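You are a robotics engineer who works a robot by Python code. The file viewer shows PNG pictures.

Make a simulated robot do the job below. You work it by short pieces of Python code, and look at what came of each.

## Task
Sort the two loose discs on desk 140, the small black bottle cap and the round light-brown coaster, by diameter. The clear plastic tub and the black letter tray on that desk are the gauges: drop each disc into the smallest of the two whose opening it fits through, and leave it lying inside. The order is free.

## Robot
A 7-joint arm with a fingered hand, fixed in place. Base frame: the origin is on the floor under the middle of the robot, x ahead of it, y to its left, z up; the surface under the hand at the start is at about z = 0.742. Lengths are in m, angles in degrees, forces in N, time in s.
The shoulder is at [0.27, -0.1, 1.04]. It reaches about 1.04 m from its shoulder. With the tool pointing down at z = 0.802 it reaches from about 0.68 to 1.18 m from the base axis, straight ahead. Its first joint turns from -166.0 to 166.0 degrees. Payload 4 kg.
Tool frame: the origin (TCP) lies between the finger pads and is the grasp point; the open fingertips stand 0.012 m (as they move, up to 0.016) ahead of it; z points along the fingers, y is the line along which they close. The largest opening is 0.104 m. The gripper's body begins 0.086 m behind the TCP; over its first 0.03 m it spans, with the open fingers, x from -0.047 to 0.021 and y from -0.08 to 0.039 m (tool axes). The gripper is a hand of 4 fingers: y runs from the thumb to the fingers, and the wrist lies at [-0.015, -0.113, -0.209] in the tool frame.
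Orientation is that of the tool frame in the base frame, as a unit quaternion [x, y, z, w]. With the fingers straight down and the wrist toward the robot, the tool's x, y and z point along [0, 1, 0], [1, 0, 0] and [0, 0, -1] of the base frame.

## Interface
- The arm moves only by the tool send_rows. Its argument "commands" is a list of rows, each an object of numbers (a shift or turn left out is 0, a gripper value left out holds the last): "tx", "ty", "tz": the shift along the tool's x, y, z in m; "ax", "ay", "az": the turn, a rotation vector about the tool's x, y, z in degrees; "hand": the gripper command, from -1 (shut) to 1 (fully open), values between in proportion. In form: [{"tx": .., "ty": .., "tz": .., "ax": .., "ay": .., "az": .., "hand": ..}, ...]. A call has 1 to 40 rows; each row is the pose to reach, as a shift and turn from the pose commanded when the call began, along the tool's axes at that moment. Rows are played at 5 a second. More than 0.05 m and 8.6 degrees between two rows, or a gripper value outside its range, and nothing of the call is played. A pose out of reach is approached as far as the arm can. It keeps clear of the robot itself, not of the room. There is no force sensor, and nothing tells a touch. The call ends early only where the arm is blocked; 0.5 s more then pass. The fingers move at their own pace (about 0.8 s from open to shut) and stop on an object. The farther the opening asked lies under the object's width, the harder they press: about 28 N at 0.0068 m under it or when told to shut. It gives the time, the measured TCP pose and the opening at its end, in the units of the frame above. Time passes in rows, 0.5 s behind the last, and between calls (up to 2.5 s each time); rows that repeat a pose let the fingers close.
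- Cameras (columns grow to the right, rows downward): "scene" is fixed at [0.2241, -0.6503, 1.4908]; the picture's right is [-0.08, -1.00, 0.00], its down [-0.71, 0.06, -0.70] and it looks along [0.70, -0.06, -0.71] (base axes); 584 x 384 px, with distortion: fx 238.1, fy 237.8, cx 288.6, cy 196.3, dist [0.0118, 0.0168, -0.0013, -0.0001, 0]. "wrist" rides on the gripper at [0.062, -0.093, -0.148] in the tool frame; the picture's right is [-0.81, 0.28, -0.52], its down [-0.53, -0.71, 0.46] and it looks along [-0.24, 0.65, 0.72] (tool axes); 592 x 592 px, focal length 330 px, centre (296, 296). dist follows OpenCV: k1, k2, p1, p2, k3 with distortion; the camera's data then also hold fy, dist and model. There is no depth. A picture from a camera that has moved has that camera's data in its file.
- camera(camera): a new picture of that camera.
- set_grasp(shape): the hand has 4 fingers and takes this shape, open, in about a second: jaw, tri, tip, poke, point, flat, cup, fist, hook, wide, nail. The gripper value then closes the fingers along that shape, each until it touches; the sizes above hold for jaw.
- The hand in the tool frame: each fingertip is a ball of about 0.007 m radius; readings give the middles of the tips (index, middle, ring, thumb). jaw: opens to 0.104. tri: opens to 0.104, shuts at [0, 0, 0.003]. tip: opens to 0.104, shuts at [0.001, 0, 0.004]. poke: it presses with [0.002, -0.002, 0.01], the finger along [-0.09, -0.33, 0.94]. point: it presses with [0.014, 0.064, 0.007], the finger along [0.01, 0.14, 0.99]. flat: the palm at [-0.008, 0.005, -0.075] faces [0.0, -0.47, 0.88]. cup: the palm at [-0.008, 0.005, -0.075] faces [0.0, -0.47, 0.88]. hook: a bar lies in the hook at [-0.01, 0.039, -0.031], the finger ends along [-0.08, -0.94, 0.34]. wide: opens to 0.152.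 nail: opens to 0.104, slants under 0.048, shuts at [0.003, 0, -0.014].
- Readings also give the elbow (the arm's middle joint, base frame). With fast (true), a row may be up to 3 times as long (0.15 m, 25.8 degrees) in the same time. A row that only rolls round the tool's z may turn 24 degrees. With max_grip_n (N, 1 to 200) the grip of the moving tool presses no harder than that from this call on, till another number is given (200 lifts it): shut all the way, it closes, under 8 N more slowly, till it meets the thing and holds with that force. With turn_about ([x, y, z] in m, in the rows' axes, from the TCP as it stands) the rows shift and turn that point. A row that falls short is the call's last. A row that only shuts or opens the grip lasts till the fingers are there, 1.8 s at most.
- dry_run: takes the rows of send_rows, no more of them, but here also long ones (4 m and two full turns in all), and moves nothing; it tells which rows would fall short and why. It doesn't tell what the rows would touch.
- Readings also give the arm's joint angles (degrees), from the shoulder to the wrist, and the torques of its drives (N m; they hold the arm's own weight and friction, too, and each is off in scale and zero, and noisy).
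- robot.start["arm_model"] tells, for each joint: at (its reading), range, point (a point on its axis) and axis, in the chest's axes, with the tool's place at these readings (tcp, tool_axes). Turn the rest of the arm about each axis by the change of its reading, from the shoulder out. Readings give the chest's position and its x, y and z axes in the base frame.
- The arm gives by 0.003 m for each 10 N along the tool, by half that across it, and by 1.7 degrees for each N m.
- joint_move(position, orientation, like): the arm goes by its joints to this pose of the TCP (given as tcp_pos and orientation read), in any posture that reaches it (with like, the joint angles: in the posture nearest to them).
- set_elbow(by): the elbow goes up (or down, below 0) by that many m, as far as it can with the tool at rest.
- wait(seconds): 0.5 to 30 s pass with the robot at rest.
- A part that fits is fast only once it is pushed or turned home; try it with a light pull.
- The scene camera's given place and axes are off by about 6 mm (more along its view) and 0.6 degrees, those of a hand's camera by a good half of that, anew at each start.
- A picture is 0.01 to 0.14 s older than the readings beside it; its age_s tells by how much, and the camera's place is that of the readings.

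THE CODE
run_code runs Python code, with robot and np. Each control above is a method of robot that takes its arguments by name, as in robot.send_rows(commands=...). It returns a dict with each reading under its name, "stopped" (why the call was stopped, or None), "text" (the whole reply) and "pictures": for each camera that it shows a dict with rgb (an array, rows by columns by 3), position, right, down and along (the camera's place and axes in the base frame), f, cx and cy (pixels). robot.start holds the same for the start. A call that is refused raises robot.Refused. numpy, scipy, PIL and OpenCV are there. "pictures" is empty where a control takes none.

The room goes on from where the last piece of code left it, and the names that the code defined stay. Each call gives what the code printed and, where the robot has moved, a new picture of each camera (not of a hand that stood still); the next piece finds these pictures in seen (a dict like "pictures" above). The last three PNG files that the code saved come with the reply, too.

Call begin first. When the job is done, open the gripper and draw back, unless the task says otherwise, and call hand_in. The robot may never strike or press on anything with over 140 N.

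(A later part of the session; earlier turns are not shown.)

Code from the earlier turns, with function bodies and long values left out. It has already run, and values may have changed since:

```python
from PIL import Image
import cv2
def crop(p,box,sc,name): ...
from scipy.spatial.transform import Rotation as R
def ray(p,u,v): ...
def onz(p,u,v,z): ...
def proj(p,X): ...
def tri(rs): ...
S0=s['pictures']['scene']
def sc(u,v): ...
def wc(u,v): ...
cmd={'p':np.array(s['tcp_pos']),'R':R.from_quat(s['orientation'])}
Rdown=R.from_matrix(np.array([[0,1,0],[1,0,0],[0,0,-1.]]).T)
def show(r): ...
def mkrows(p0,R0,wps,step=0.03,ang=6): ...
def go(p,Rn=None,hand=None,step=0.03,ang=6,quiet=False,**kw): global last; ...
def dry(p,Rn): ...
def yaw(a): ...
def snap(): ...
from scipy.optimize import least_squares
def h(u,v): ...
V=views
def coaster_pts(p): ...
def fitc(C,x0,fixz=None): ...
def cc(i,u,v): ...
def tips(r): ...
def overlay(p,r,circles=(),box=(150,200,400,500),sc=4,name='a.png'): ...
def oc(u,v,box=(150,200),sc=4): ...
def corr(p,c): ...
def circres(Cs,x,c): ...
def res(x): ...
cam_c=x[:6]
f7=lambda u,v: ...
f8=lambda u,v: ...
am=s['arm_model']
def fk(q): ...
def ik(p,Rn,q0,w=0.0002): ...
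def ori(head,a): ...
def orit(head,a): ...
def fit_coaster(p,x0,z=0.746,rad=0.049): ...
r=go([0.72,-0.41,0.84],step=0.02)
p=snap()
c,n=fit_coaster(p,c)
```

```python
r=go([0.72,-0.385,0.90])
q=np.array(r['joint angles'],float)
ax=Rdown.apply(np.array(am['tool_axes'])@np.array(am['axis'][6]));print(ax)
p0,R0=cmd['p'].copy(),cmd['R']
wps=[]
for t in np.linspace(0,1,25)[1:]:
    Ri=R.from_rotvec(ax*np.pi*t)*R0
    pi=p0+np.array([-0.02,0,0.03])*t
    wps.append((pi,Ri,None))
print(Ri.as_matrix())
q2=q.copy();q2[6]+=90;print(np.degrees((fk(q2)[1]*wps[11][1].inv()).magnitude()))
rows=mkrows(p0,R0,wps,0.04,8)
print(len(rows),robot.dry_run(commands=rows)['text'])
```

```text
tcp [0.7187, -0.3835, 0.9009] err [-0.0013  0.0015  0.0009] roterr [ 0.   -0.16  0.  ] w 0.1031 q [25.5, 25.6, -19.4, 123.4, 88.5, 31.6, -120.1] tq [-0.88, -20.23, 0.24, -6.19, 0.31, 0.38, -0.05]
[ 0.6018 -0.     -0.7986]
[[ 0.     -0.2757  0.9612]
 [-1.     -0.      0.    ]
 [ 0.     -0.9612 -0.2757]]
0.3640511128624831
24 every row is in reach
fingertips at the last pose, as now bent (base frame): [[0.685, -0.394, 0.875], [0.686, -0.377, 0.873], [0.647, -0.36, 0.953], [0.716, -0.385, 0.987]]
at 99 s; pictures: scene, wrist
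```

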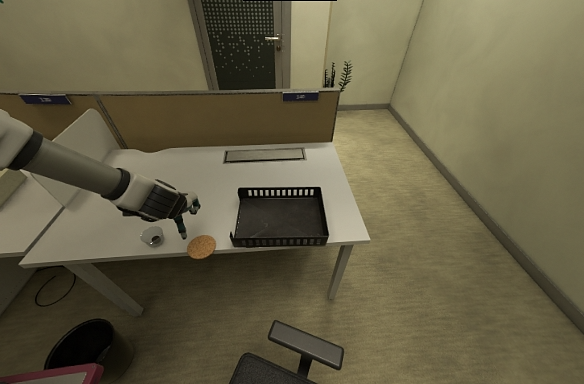

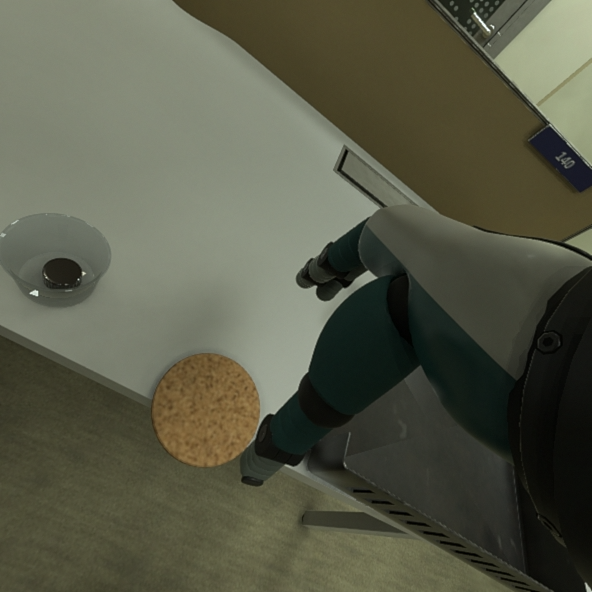

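```python
r=robot.send_rows(commands=rows);show(r);print(r['elbow'])
cmd['p']=wps[-1][0];cmd['R']=wps[-1][1];last=r
print(dry([0.645,-0.385,0.86],orit(0,85)))
print(dry([0.645,-0.385,0.746],orit(0,85)))
```

```text
{'stopped': None, 'time': 104.7, 'tcp_pos': [0.6997, -0.3833, 0.9316], 'orientation': [-0.563, 0.565, -0.428, 0.425], 'width': 0.1031, 'joint angles': [29.8, 20.4, -18.4, 136.4, 98.1, 32.0, 43.5], 'joint torques': [-0.44, -16.42, 0.45, -4.62, 0.28, 0.49, -0.19]}
[0.4208, -0.2023, 1.424]
every row is in reach
fingertips at the last pose, as now bent (base frame): [[0.641, -0.394, 0.804], [0.642, -0.377, 0.802], [0.589, -0.36, 0.873], [0.65, -0.385, 0.92]]
every row is in reach
fingertips at the last pose, as now bent (base frame): [[0.642, -0.394, 0.69], [0.643, -0.377, 0.688], [0.589, -0.36, 0.759], [0.651, -0.385, 0.806]]
at 105 s; pictures: scene, wrist
```

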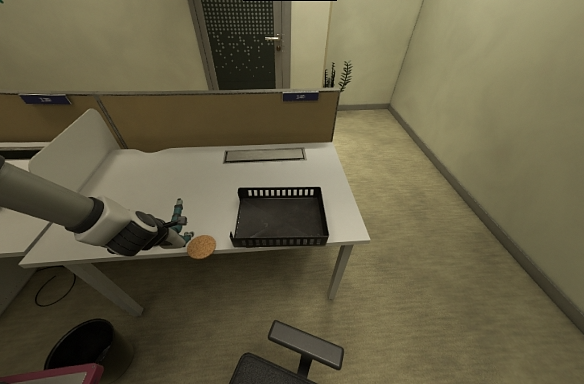

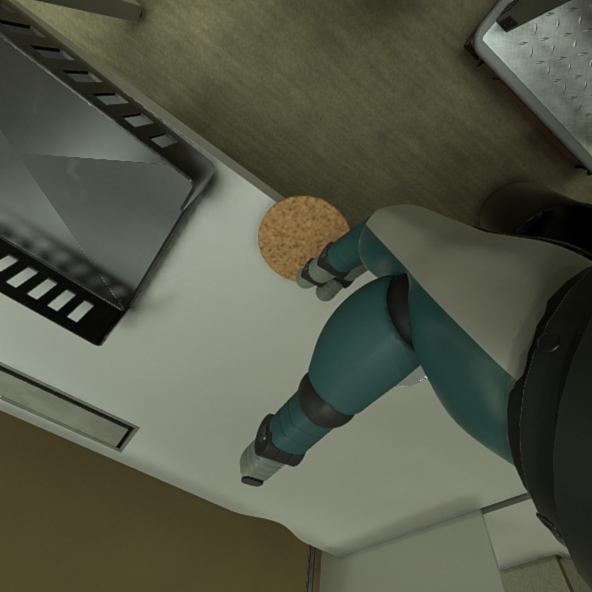

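```python
pA=snap()
RA=orit(0,85)
go([0.64,-0.385,0.87],RA,hand=0.0,step=0.02)
r=go([0.64,-0.385,0.746],RA,step=0.015)
print(tips(r),r['elbow'])
p=snap()
overlay(corr(p,cam_c),r,[(0.724,-0.385,0.746,0.0492)],box=(50,200,400,540),sc=3,name='a.png')
```

```text
tcp [0.6397, -0.383, 0.8729] err [-0.0003  0.002   0.0029] roterr [-0.06 -0.13 -0.05] w 0.05 q [38.4, 33.8, -21.3, 145.4, 117.7, 56.8, 10.2] tq [-0.21, -18.17, -0.44, -1.69, 0.19, 0.84, -0.11]
tcp [0.6403, -0.3844, 0.7485] err [0.0003 0.0006 0.0025] roterr [-0.06 -0.13 -0.05] w 0.0509 q [40.4, 56.5, -17.5, 139.5, 129.3, 68.6, -2.7] tq [-0.64, -23.36, -0.58, 1.04, -0.02, 0.84, -0.12]
[[ 0.6415 -0.3921  0.715 ]
 [ 0.642  -0.3753  0.7156]
 [ 0.5857 -0.3588  0.7603]
 [ 0.6459 -0.3846  0.7821]] [0.5486, -0.3533, 1.2399]
at 108 s; pictures: scene, wrist, a.png
```

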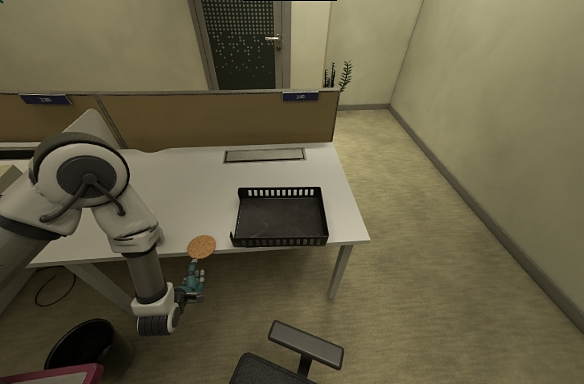

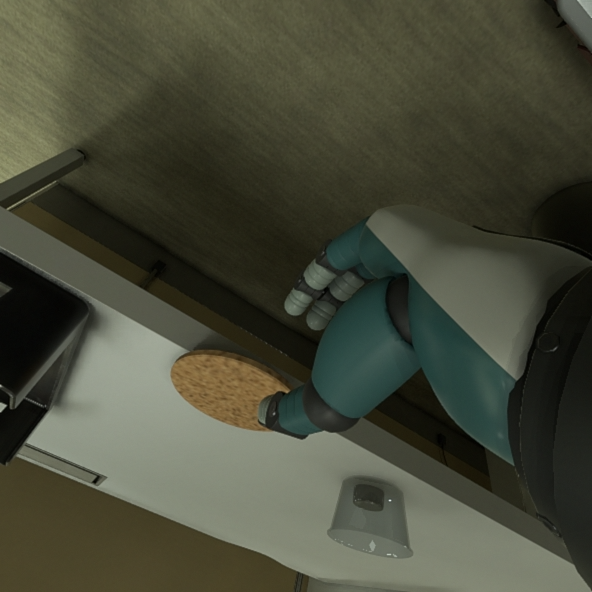

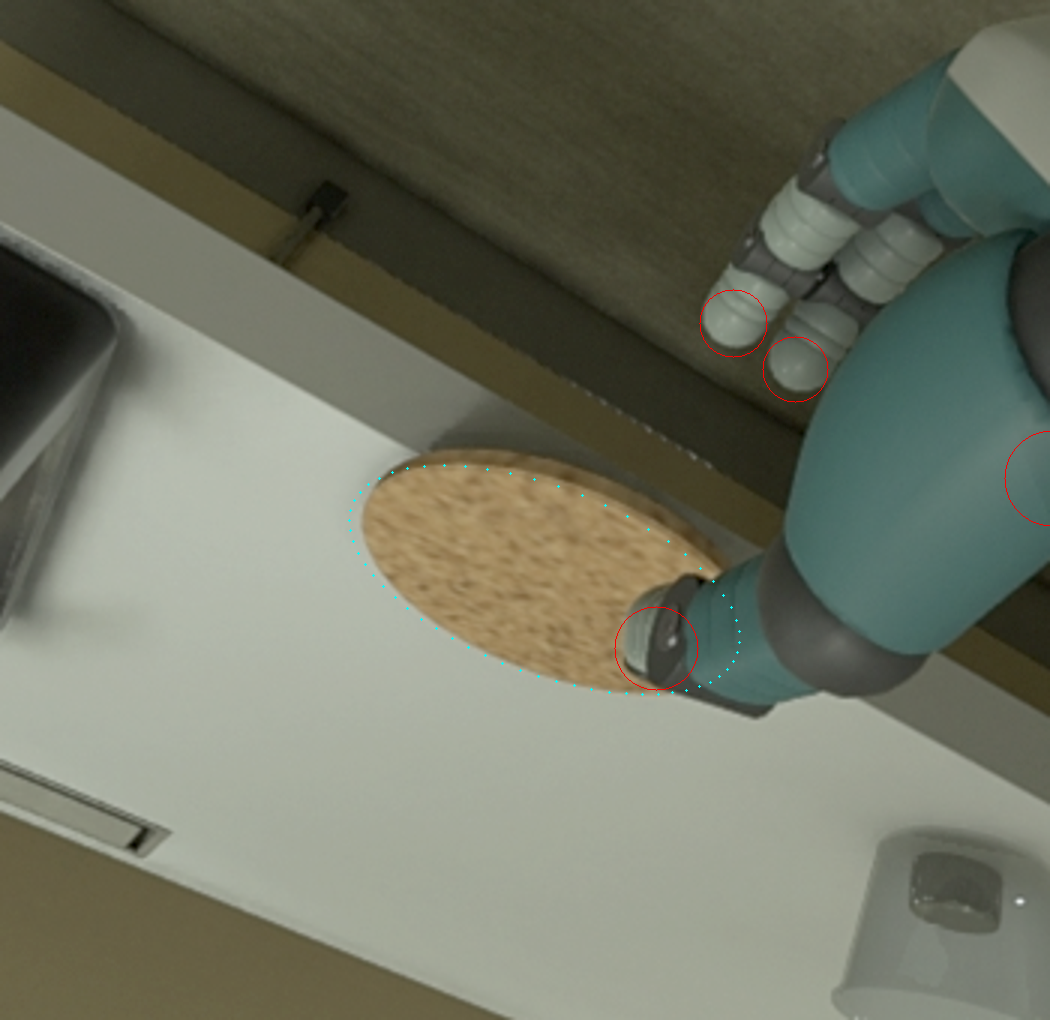

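```python
go([0.66,-0.383,0.743],RA,hand=-0.3,step=0.01)
r=go([0.691,-0.383,0.743],RA,step=0.005)
print(tips(r))
p=snap()
overlay(corr(p,cam_c),r,[(0.724,-0.383,0.746,0.0492)],box=(130,240,400,480),sc=4,name='a.png')
```

```text
tcp [0.6582, -0.3825, 0.7456] err [-0.0018  0.0005  0.0026] roterr [-0.    0.04 -0.11] w 0.0325 q [38.6, 56.2, -16.2, 138.1, 131.4, 66.8, -1.3] tq [-0.39, -24.39, -0.72, 0.95, 0.01, 0.87, -0.15]
tcp [0.6893, -0.3836, 0.744] err [-0.0017 -0.0006  0.001 ] roterr [-0.05 -0.13  0.17] w 0.0364 q [36.5, 55.8, -14.6, 135.3, 133.5, 63.8, 1.2] tq [-0.66, -24.46, -0.22, 0.38, 0.13, 0.8, -0.12]
[[ 0.6913 -0.3924  0.7191]
 [ 0.6907 -0.3742  0.7189]
 [ 0.6346 -0.3583  0.7558]
 [ 0.6945 -0.384   0.7694]]
at 111 s; pictures: scene, wrist, a.png
```

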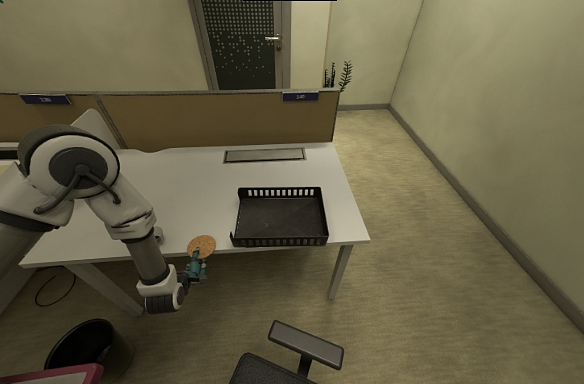

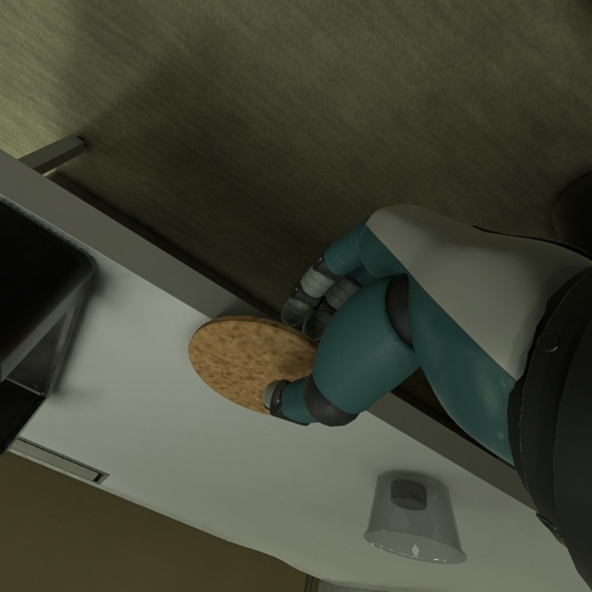

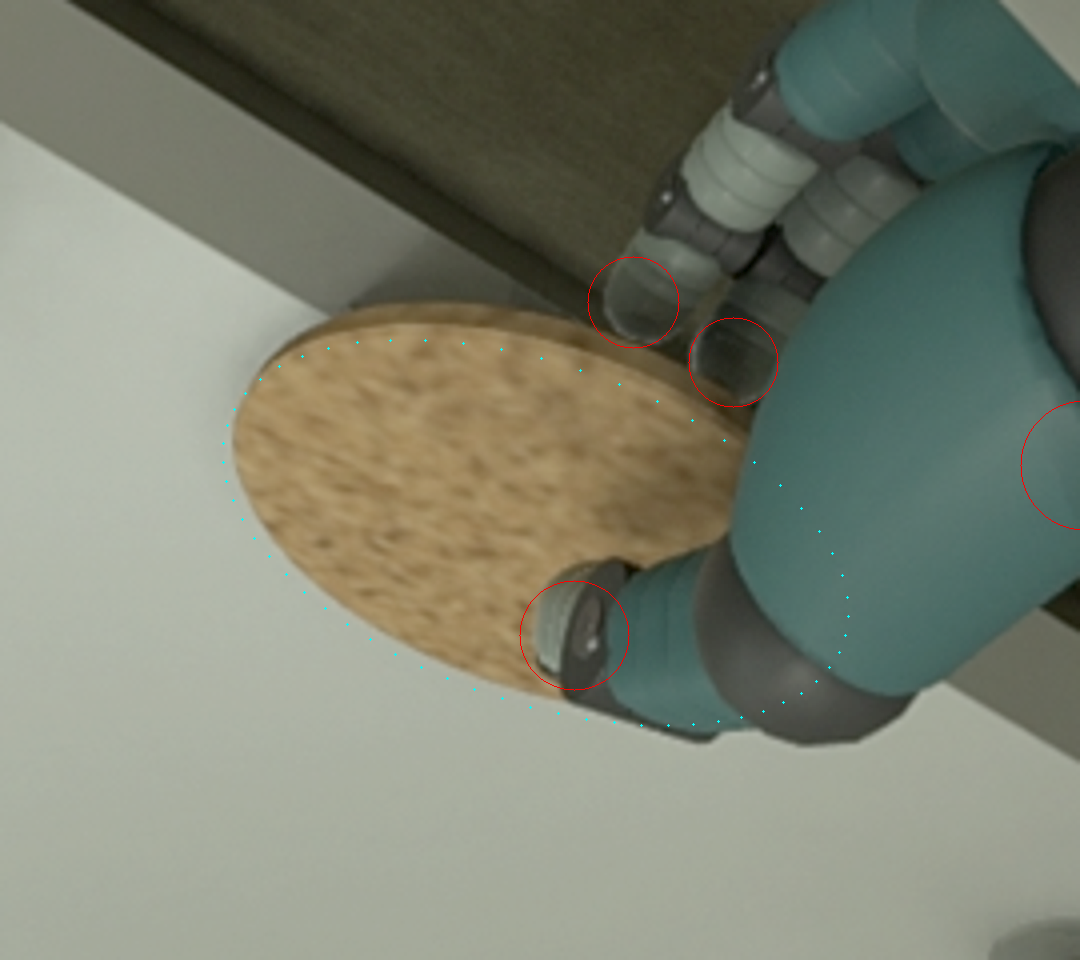

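```python
r=go([0.6945,-0.383,0.743],RA,step=0.005)
r=go(cmd['p'],hand=-1,max_grip_n=7); r=robot.wait(seconds=1.0);print(r['width'],r['fingertips'],tips(r))
r=go(cmd['p'],hand=-1,max_grip_n=14); r=robot.wait(seconds=0.5);print(r['width'],r['fingertips'])
p=snap()
overlay(corr(p,cam_c),r,[(0.724,-0.383,0.746,0.0492)],box=(130,240,400,480),sc=4,name='a.png')
```

```text
tcp [0.6913, -0.3838, 0.7447] err [-0.0032 -0.0008  0.0017] roterr [-0.11  0.04  0.  ] w 0.0364 q [36.2, 55.7, -14.5, 135.0, 133.7, 63.5, 1.5] tq [-0.7, -24.57, -0.02, 0.18, 0.08, 0.82, -0.14]
tcp [0.6913, -0.3837, 0.7446] err [-0.0032 -0.0007  0.0016] roterr [0.   0.04 0.11] w 0.0027 q [36.2, 55.7, -14.5, 135.0, 133.7, 63.5, 1.5] tq [-0.62, -23.73, -0.08, 0.6, 0.02, 0.87, -0.1]
0.0029 [[0.0083, 0.0061, 0.0031], [-0.0084, 0.0047, 0.0044], [-0.0249, -0.006, -0.0643], [0.0001, -0.0108, 0.0029]] [[ 0.6939 -0.392   0.7384]
 [ 0.6953 -0.3753  0.7396]
 [ 0.6277 -0.3589  0.7563]
 [ 0.6951 -0.3838  0.7552]]
tcp [0.6913, -0.3838, 0.7447] err [-0.0032 -0.0008  0.0017] roterr [-0.06 -0.01 -0.05] w 0.0023 q [36.2, 55.7, -14.5, 135.0, 133.7, 63.5, 1.4] tq [-0.81, -24.23, -0.17, 0.49, 0.04, 0.8, -0.14]
0.0019 [[0.0078, 0.0047, 0.0036], [-0.0098, 0.0041, 0.0038], [-0.025, -0.0042, -0.0655], [-0.0013, -0.0108, 0.0033]]
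at 116 s; pictures: scene, wrist, a.png
```

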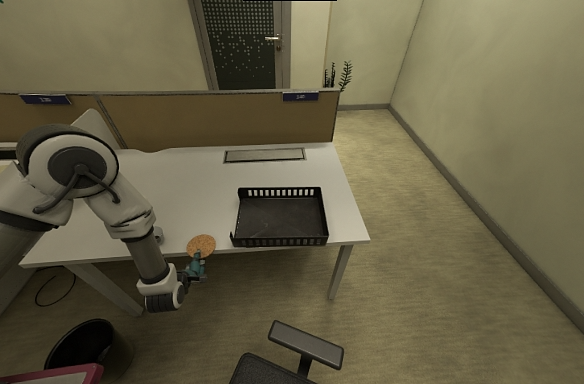

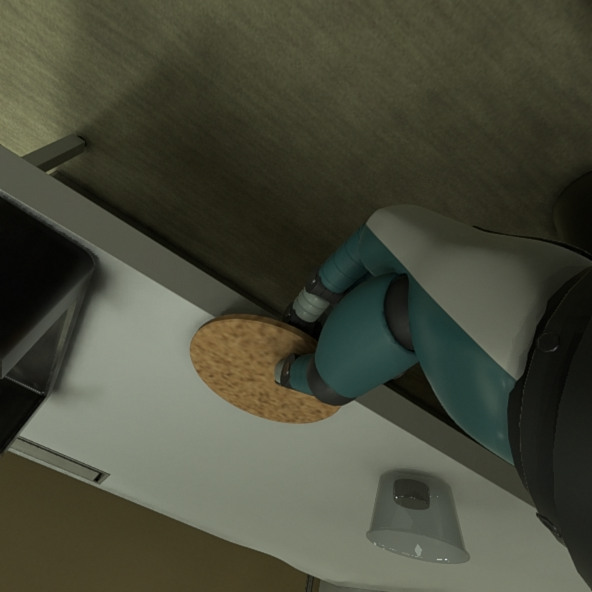

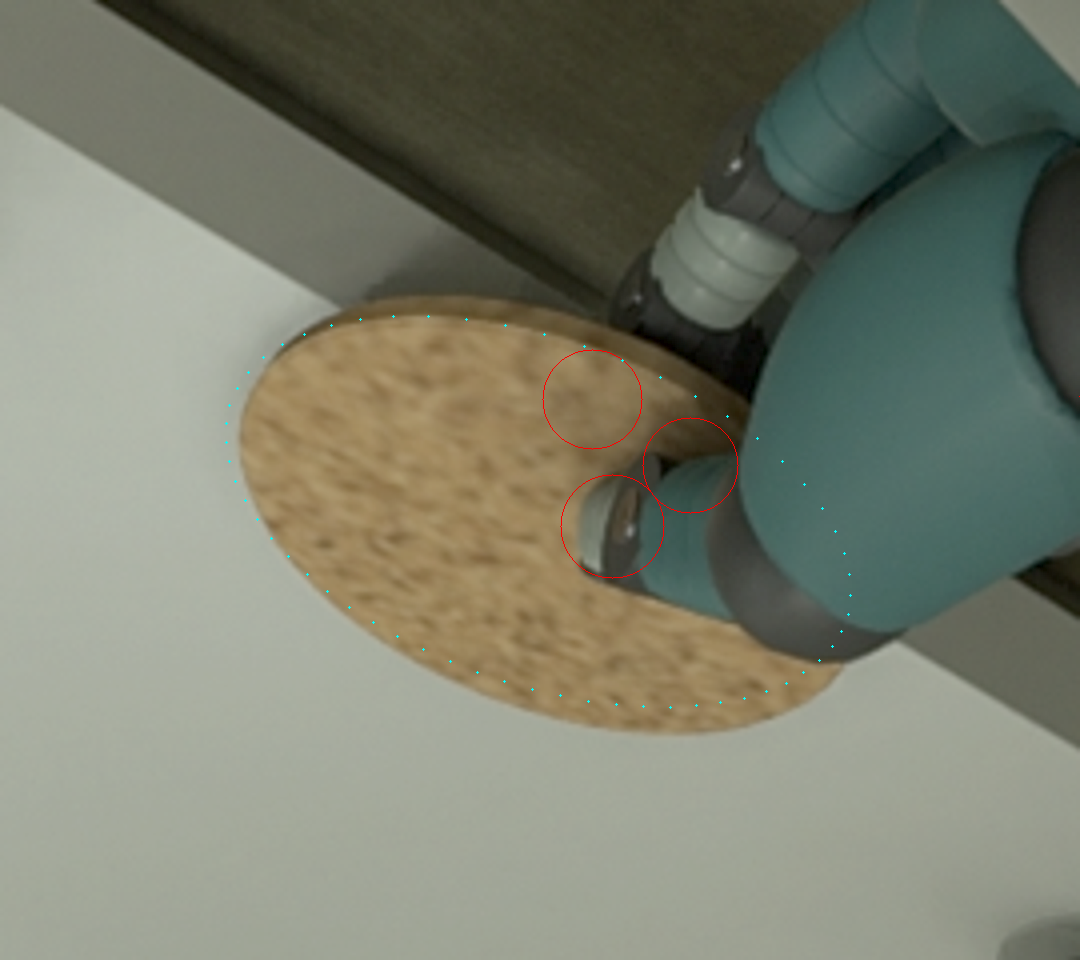

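```python
r=go([0.6945,-0.383,0.765],RA,step=0.004);print(r['fingertips'])
p=snap()
overlay(corr(p,cam_c),r,[],box=(130,240,400,480),sc=3,name='a.png')
if r['width']>0.0008:
    r=go([0.6945,-0.383,0.82],RA,step=0.008)
    r=go([0.76,-0.40,0.87],RA,step=0.012);print(r['fingertips'])
    p=snap()
    overlay(corr(p,cam_c),r,[],box=(130,240,400,480),sc=3,name='b.png')
```

```text
tcp [0.6944, -0.3819, 0.7662] err [-0.0001  0.0011  0.0012] roterr [-0.06 -0.01 -0.05] w 0.0016 q [35.9, 52.1, -14.9, 136.4, 132.4, 61.7, 3.1] tq [-0.27, -23.97, -0.28, 0.19, 0.0, 1.0, -0.14]
[[0.0079, 0.0055, 0.0041], [-0.0098, 0.0041, 0.0038], [-0.025, -0.0042, -0.0655], [-0.0002, -0.0114, 0.0036]]
tcp [0.6925, -0.3815, 0.822] err [-0.002   0.0015  0.002 ] roterr [-0.   -0.07 -0.  ] w 0.0006 q [35.4, 42.8, -16.0, 139.2, 127.9, 56.8, 7.9] tq [-0.21, -21.31, -0.21, -1.65, 0.12, 0.99, -0.15]
tcp [0.7582, -0.3991, 0.8713] err [-0.0018  0.0009  0.0013] roterr [-0.   -0.07 -0.  ] w 0.0011 q [32.7, 36.2, -13.7, 131.3, 122.9, 45.8, 20.8] tq [-0.66, -22.47, 0.41, -3.17, 0.29, 0.91, -0.19]
[[0.0075, 0.0059, 0.0044], [-0.009, 0.005, 0.0043], [-0.025, -0.0042, -0.0655], [-0.0021, -0.0109, 0.004]]
at 121 s; pictures: scene, wrist, a.png, b.png
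```

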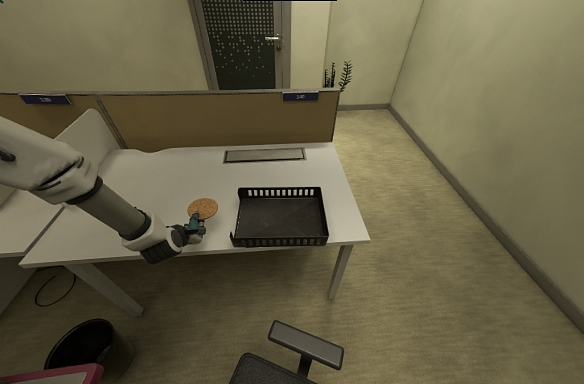

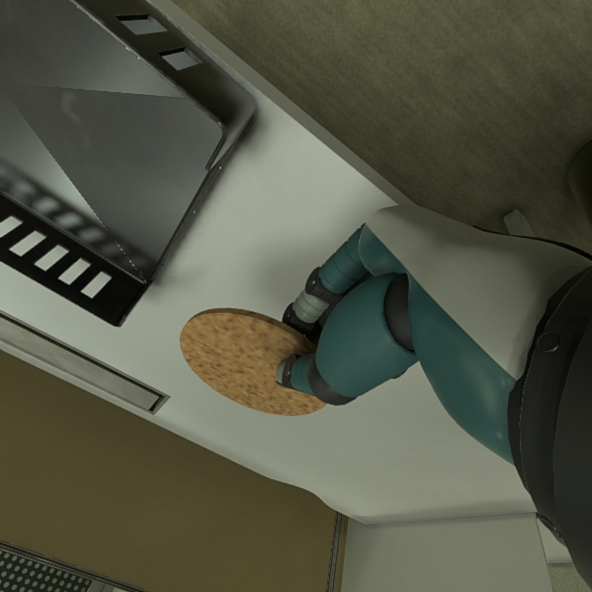

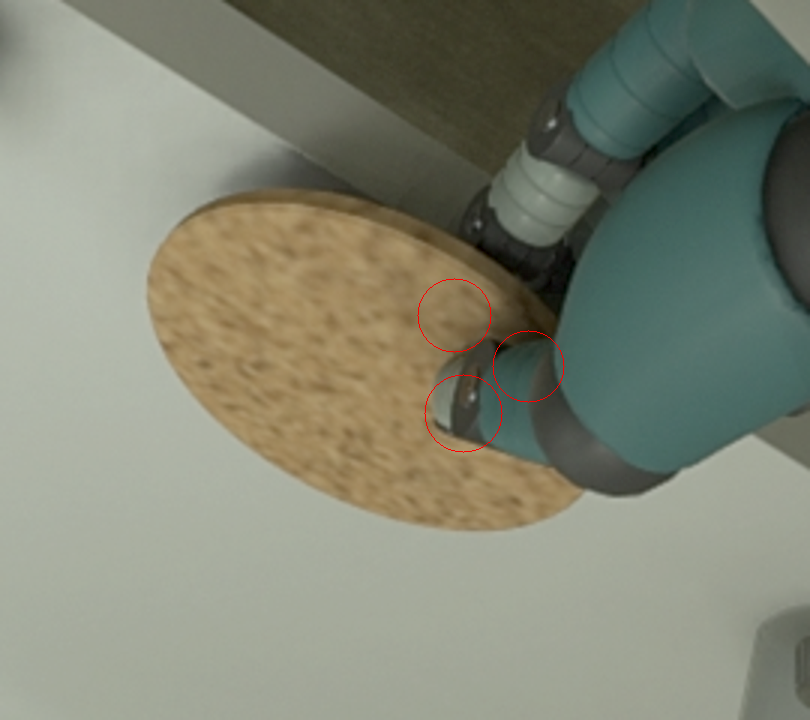

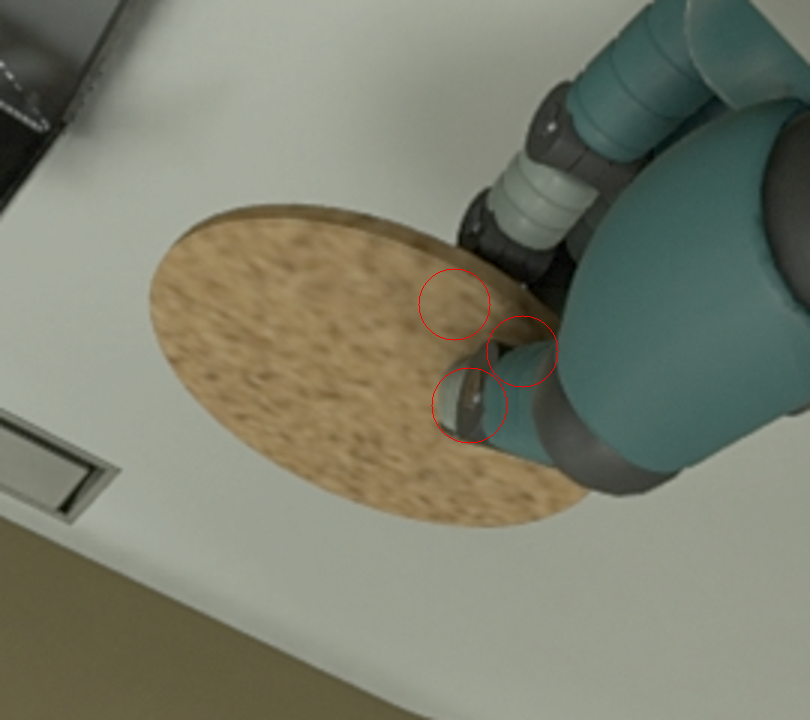

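```python
pB=p
a_,b_=corr(pA,cam_c),corr(pB,cam_c)
print('far top corner',tri([ray(a_,99,345),ray(b_,118,325),ray(S0,*sc(592,142))]),tri([ray(a_,99,345),ray(b_,118,325)]))
print('near top corner',tri([ray(a_,192,181),ray(b_,223,127),ray(corr(V[1],cam_c),*h(672,972))]))
print('far floor corner',tri([ray(a_,125,308),ray(b_,146,282),ray(corr(V[3],cam_c),*h(838,822))]))
print('floor centre',tri([ray(a_,20,153),ray(b_,10,85)]))
print(dry([0.80,-0.66,0.89],orit(0,70)))
print(dry([0.835,-0.66,0.80],orit(0,50)))
```

```text
far top corner (array([ 0.9498, -0.5032,  0.8114]), [np.float64(0.0010177659992105766), np.float64(0.004170788426097657), np.float64(0.005031135623741522)]) (array([ 0.9709, -0.5083,  0.7967]), [np.float64(0.0005881525867427086), np.float64(0.0005881525867429535)])
near top corner (array([ 0.7117, -0.4958,  0.806 ]), [np.float64(0.0014077776371237427), np.float64(0.0013961357828922024), np.float64(0.002777593120986477)])
far floor corner (array([ 0.9321, -0.5084,  0.7583]), [np.float64(0.0014855708562946995), np.float64(0.0012680895218840514), np.float64(0.0019314621615220792)])
floor centre (array([ 0.8504, -0.6859,  0.7133]), [np.float64(0.00018729337091009216), np.float64(0.00018729337091021045)])
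every row is in reach
fingertips at the last pose, as now bent (base frame): [[0.8, -0.668, 0.885], [0.8, -0.651, 0.886], [0.737, -0.635, 0.918], [0.805, -0.658, 0.901]]
every row is in reach
fingertips at the last pose, as now bent (base frame): [[0.832, -0.668, 0.795], [0.833, -0.651, 0.795], [0.785, -0.635, 0.847], [0.843, -0.658, 0.808]]
at 121 s; pictures: scene, wrist
```

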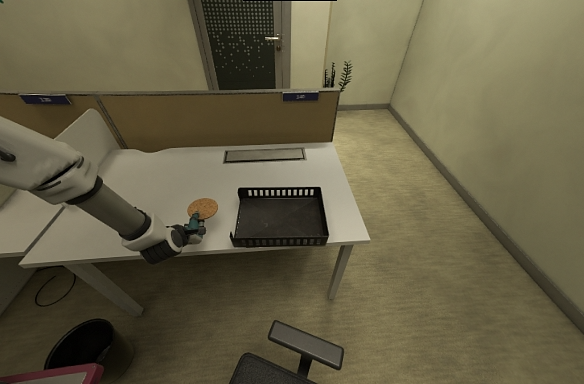

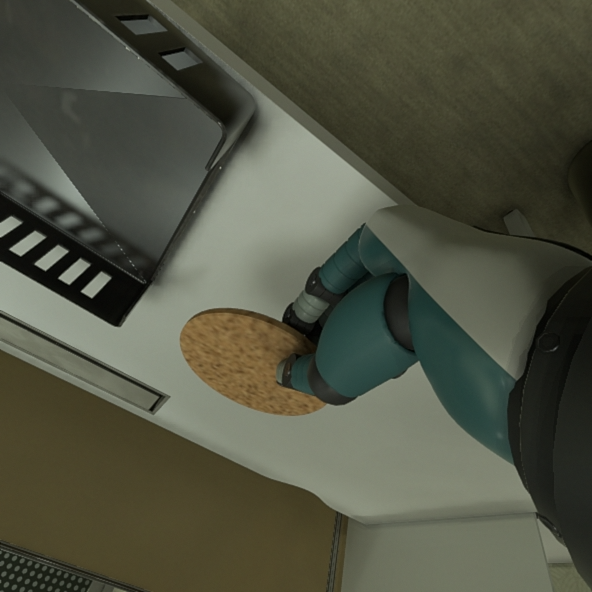

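```python
go([0.79,-0.44,0.90],orit(0,80),step=0.015)
go([0.815,-0.65,0.89],orit(0,65),step=0.02)
RB=orit(0,50)
r=go([0.835,-0.65,0.84],RB,step=0.012,ang=4);print(r['fingertips'],r['elbow'])
p=snap()
overlay(corr(p,cam_c),r,[],box=(130,240,400,480),sc=3,name='a.png')
crop(robot.camera(camera='scene')['pictures']['scene'],(200,150,360,270),6,'b.png')
```

```text
tcp [0.7883, -0.4407, 0.9014] err [-0.0017 -0.0007  0.0014] roterr [ 0.1   0.1  -0.12] w 0.0006 q [34.2, 33.6, -12.4, 121.5, 105.2, 35.5, 40.5] tq [-0.66, -23.16, 0.71, -5.17, 0.54, 0.57, -0.26]
tcp [0.8124, -0.6507, 0.8922] err [-0.0026 -0.0007  0.0022] roterr [-0.09 -0.22 -0.16] w 0.0013 q [37.5, 51.8, -26.5, 79.6, 60.9, 49.6, 88.0] tq [-0.42, -31.95, -2.02, -7.62, 0.49, -0.09, -0.1]
tcp [0.8349, -0.6497, 0.8417] err [-0.0001  0.0003  0.0017] roterr [ 0.04 -0.12  0.11] w 0.0014 q [31.3, 61.4, -34.6, 66.3, 48.8, 57.5, 105.4] tq [-0.44, -33.59, -2.87, -6.61, 0.26, -0.22, -0.14]
[[0.0094, 0.0076, 0.004], [-0.0088, 0.0033, 0.0044], [-0.025, -0.0042, -0.0655], [-0.0002, -0.0118, 0.0027]] [0.5919, -0.3197, 1.2127]
at 127 s; pictures: scene, wrist, a.png, b.png
```

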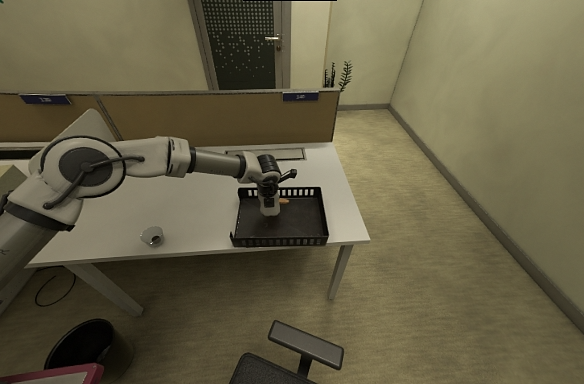

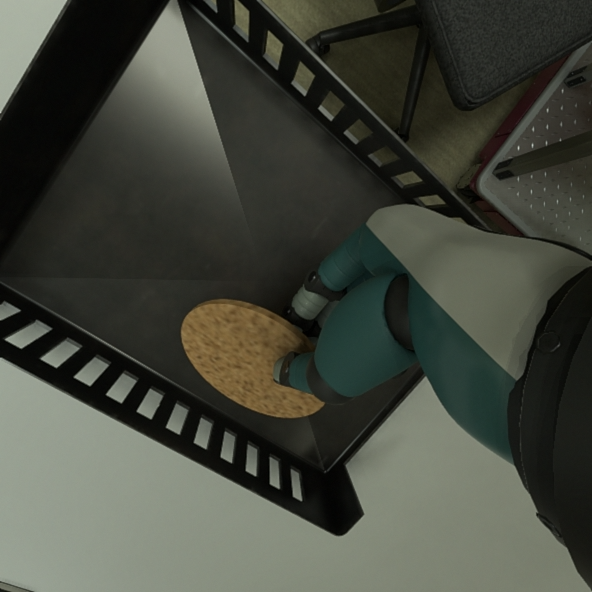

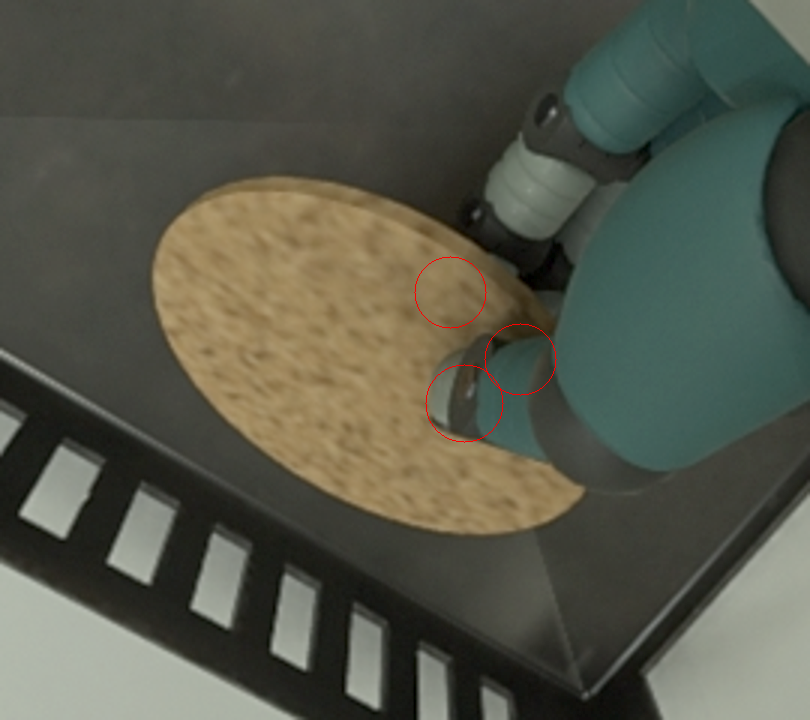

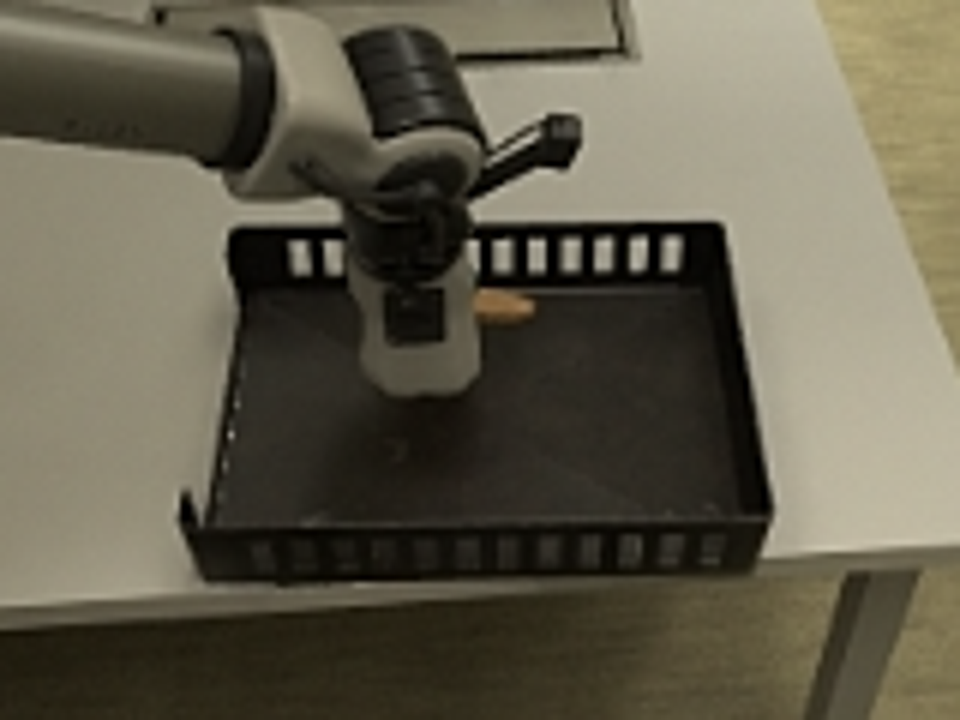

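```python
q=corr(p,cam_c)
pts=[oc(*a,(130,240),3) for a in [(152,280),(170,222),(215,197),(270,192),(350,208),(430,243),(175,360),(230,425),(320,488),(400,521),(480,535),(550,519),(583,492)]]
Rt=R.from_quat(r['orientation']);t0=np.array(r['tcp_pos'])
def cres(x):
    c=t0+Rt.apply(x[:3]);n=Rt.apply(R.from_rotvec([x[3],0,x[4]]).apply([0,1,0]))
    out=[]
    for uv in pts:
        o,d=ray(q,*uv);X=o+d*((c-o)@n)/(d@n);out.append(np.linalg.norm(X-c)-0.049)
    return out
so=least_squares(cres,[0,-0.005,0.033,0,0],x_scale=[.001,.001,.001,.02,.02]);x=so.x;print(x,np.std(so.fun))
a=np.linspace(0,2*np.pi,72)
rim=t0+Rt.apply(x[:3]+R.from_rotvec([x[3],0,x[4]]).apply(np.stack([0.049*np.cos(a),0*a+0.004,0.049*np.sin(a)],1)))
print('lowest',rim[rim[:,2].argmin()],'max x',rim[:,0].max(),'tcp',t0)
print('far floor line',onz(q,0,283,0.746),onz(q,326,471,0.746),'near floor line',onz(q,180,0,0.746),onz(q,400,197,0.746))
print('far floor corner',tri([ray(a_,125,308),ray(b_,146,282),ray(q,326,471)]))
print('far top corner',tri([ray(a_,99,345),ray(b_,118,325),ray(q,342,536)]))
```

```text
[ 0.011  -0.0041  0.0316  0.0681  0.1401] 0.0002893525677387579
lowest [ 0.898  -0.6677  0.7921] max x 0.8993107922918173 tcp [ 0.8349 -0.6497  0.8417]
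far floor line [ 0.9362 -0.8318  0.746 ] [ 0.9501 -0.5144  0.746 ] near floor line [ 0.7033 -0.8203  0.746 ] [ 0.7093 -0.6213  0.746 ]
far floor corner (array([ 0.952 , -0.5122,  0.7438]), [np.float64(0.001050736413673872), np.float64(0.001152992991200015), np.float64(0.00046762087488150364)])
far top corner (array([ 0.9586, -0.5065,  0.8039]), [np.float64(0.0011627493942731927), np.float64(0.0009525810498674222), np.float64(0.0002977840211088284)])
at 127 s; pictures: none, as the robot has not moved
```

```python
r=go([0.832,-0.65,0.797],RB,step=0.006)
p=snap();overlay(corr(p,cam_c),r,[],box=(100,220,400,500),sc=3,name='a.png')
r=go(cmd['p'],hand=-0.45);r=robot.wait(seconds=0.8);print(r['width'])
p=snap();overlay(corr(p,cam_c),r,[],box=(100,220,400,500),sc=3,name='b.png')
```

```text
tcp [0.8293, -0.651, 0.7979] err [-0.0027 -0.001   0.0009] roterr [-0.15 -0.23 -0.07] w 0.0 q [32.1, 64.1, -32.7, 67.4, 50.3, 53.7, 103.2] tq [-0.91, -33.69, -3.24, -6.7, 0.17, -0.11, -0.08]
tcp [0.8293, -0.6508, 0.7977] err [-0.0027 -0.0008  0.0007] roterr [-0.15 -0.23 -0.07] w 0.0297 q [32.1, 64.1, -32.7, 67.5, 50.3, 53.7, 103.2] tq [-0.53, -33.26, -2.95, -6.77, 0.17, -0.04, -0.1]
0.0298
at 131 s; pictures: scene, wrist, a.png, b.png
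```

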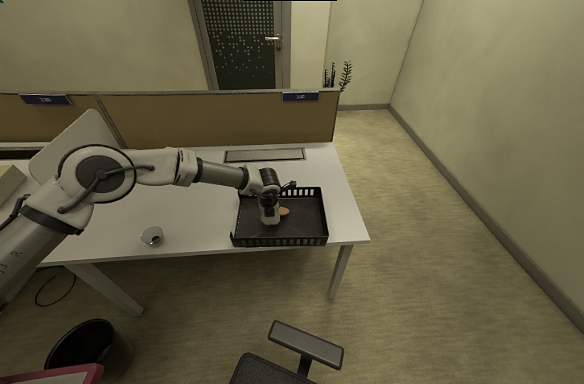

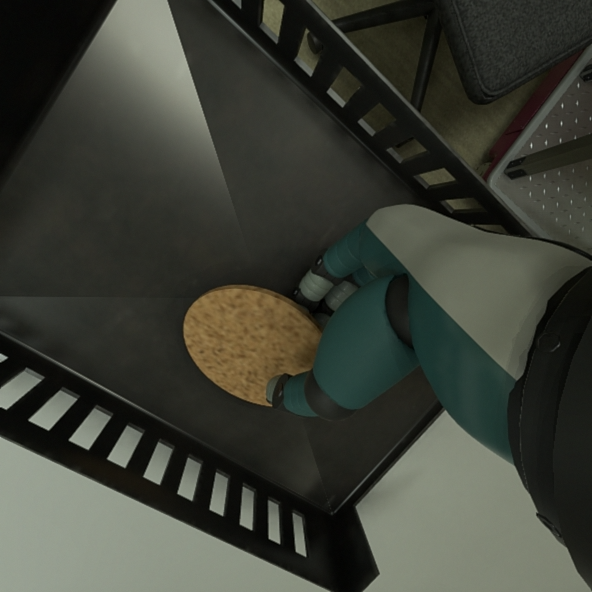

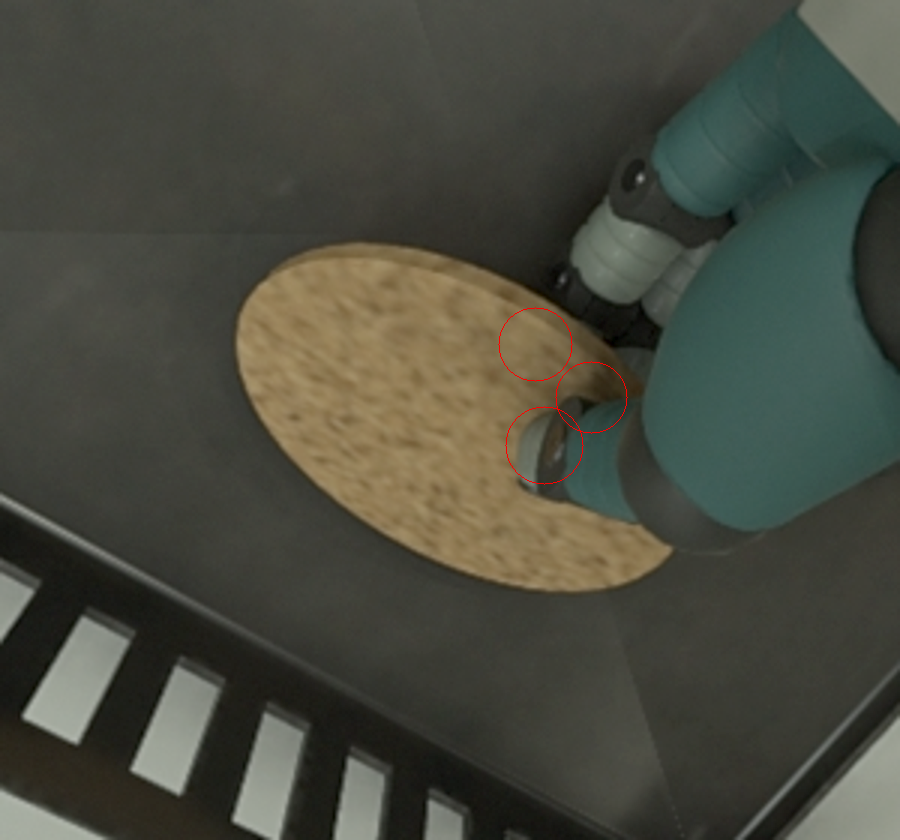

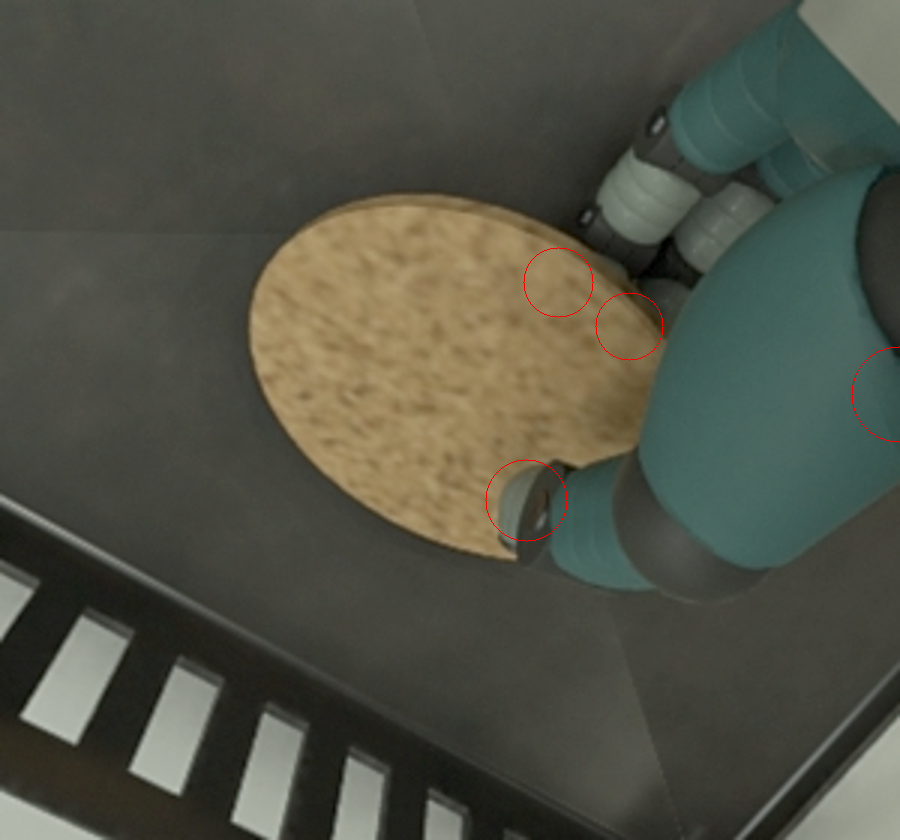

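```python
r=go([0.815,-0.65,0.797],orit(0,32),hand=-0.1,step=0.005,ang=3)
p=snap();overlay(corr(p,cam_c),r,[],box=(100,180,400,500),sc=3,name='a.png');print(tips(r))
```

```text
tcp [0.8129, -0.6488, 0.7982] err [-0.0021  0.0012  0.0012] roterr [-0.23  0.08 -0.07] w 0.0466 q [28.6, 70.5, -41.8, 54.3, 37.7, 70.0, 117.4] tq [-0.46, -34.08, -4.07, -5.77, -0.15, -0.01, -0.03]
[[ 0.7892 -0.6575  0.7785]
 [ 0.7889 -0.6402  0.7783]
 [ 0.7902 -0.6234  0.8499]
 [ 0.8409 -0.6491  0.812 ]]
at 132 s; pictures: scene, wrist, a.png
```

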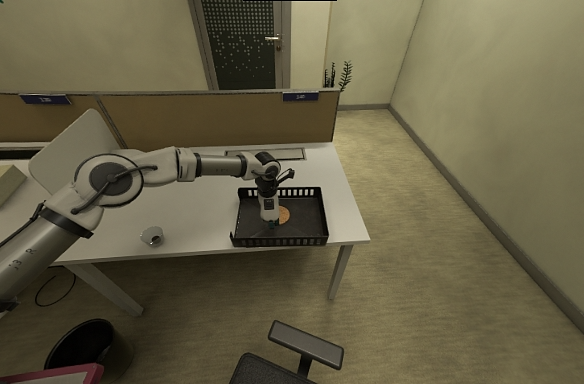

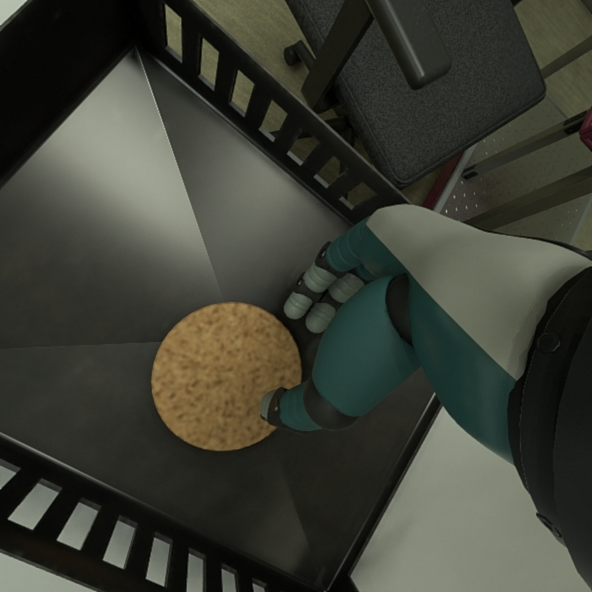

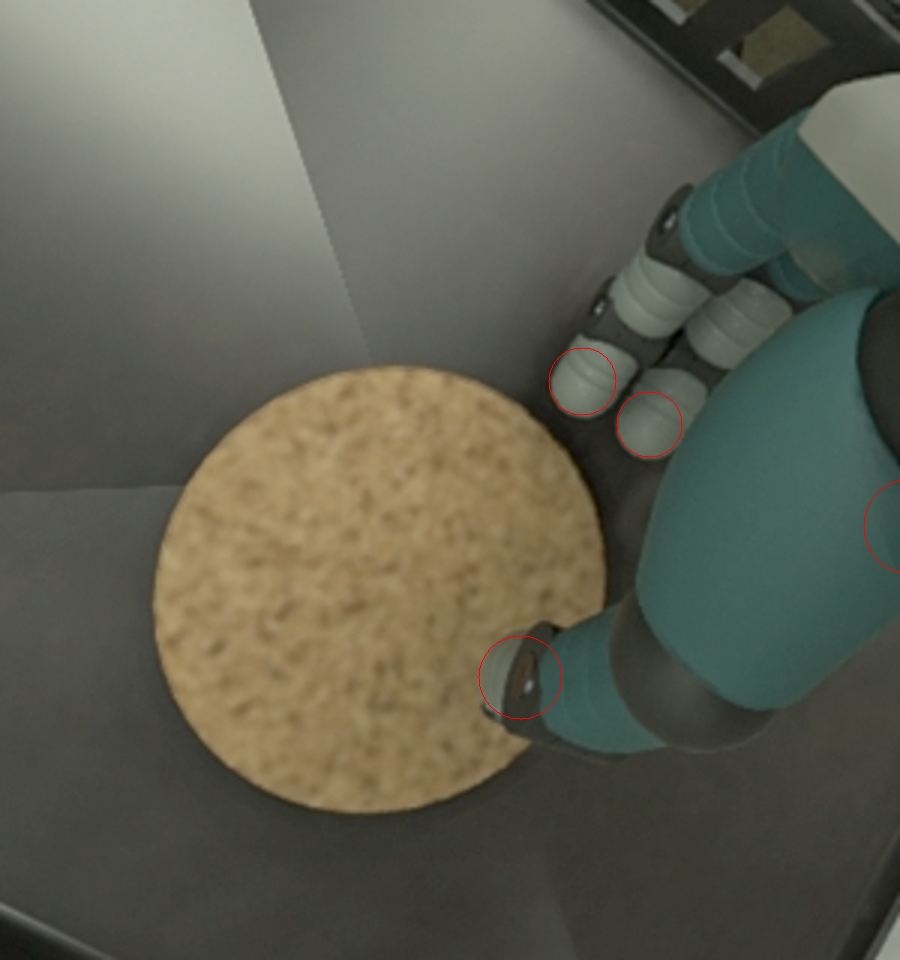

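```python
go([0.815,-0.65,0.90],step=0.015)
go([0.79,-0.52,0.96],orit(0,55),hand=1,step=0.025,max_grip_n=200)
r=go([0.75,-0.36,1.0],orit(0,72),step=0.025)
r=robot.wait(seconds=2)
p=snap();Image.fromarray(p['rgb']).save('c.png')
S1=robot.camera(camera='scene')['pictures']['scene']
crop(S1,(120,160,360,270),5,'a.png')
d=np.abs(S1['rgb'].astype(int)-S0['rgb'].astype(int)).sum(2).clip(0,255).astype(np.uint8)
Image.fromarray(d).resize((1168,768)).save('b.png')
```

```text
tcp [0.8134, -0.6496, 0.9007] err [-0.0016  0.0004  0.0007] roterr [-0.08  0.08 -0.02] w 0.0466 q [28.8, 63.8, -43.4, 51.6, 34.8, 78.5, 118.6] tq [-0.07, -33.45, -3.29, -6.89, -0.1, 0.06, -0.13]
tcp [0.7871, -0.5189, 0.963] err [-0.0029  0.0011  0.003 ] roterr [-0.22  0.2  -0.11] w 0.0946 q [16.9, 36.9, -39.2, 97.2, 48.7, 50.1, 100.9] tq [-0.07, -24.5, -3.03, -7.51, 0.17, -0.06, -0.1]
tcp [0.7489, -0.3582, 1.0002] err [-0.0011  0.0018  0.0002] roterr [-0.02  0.19 -0.11] w 0.0946 q [12.4, 14.0, -28.1, 129.2, 73.4, 28.3, 78.0] tq [-0.81, -15.37, 0.04, -6.89, 0.26, 0.13, -0.08]
at 140 s; pictures: scene, wrist, c.png, a.png, b.png
```

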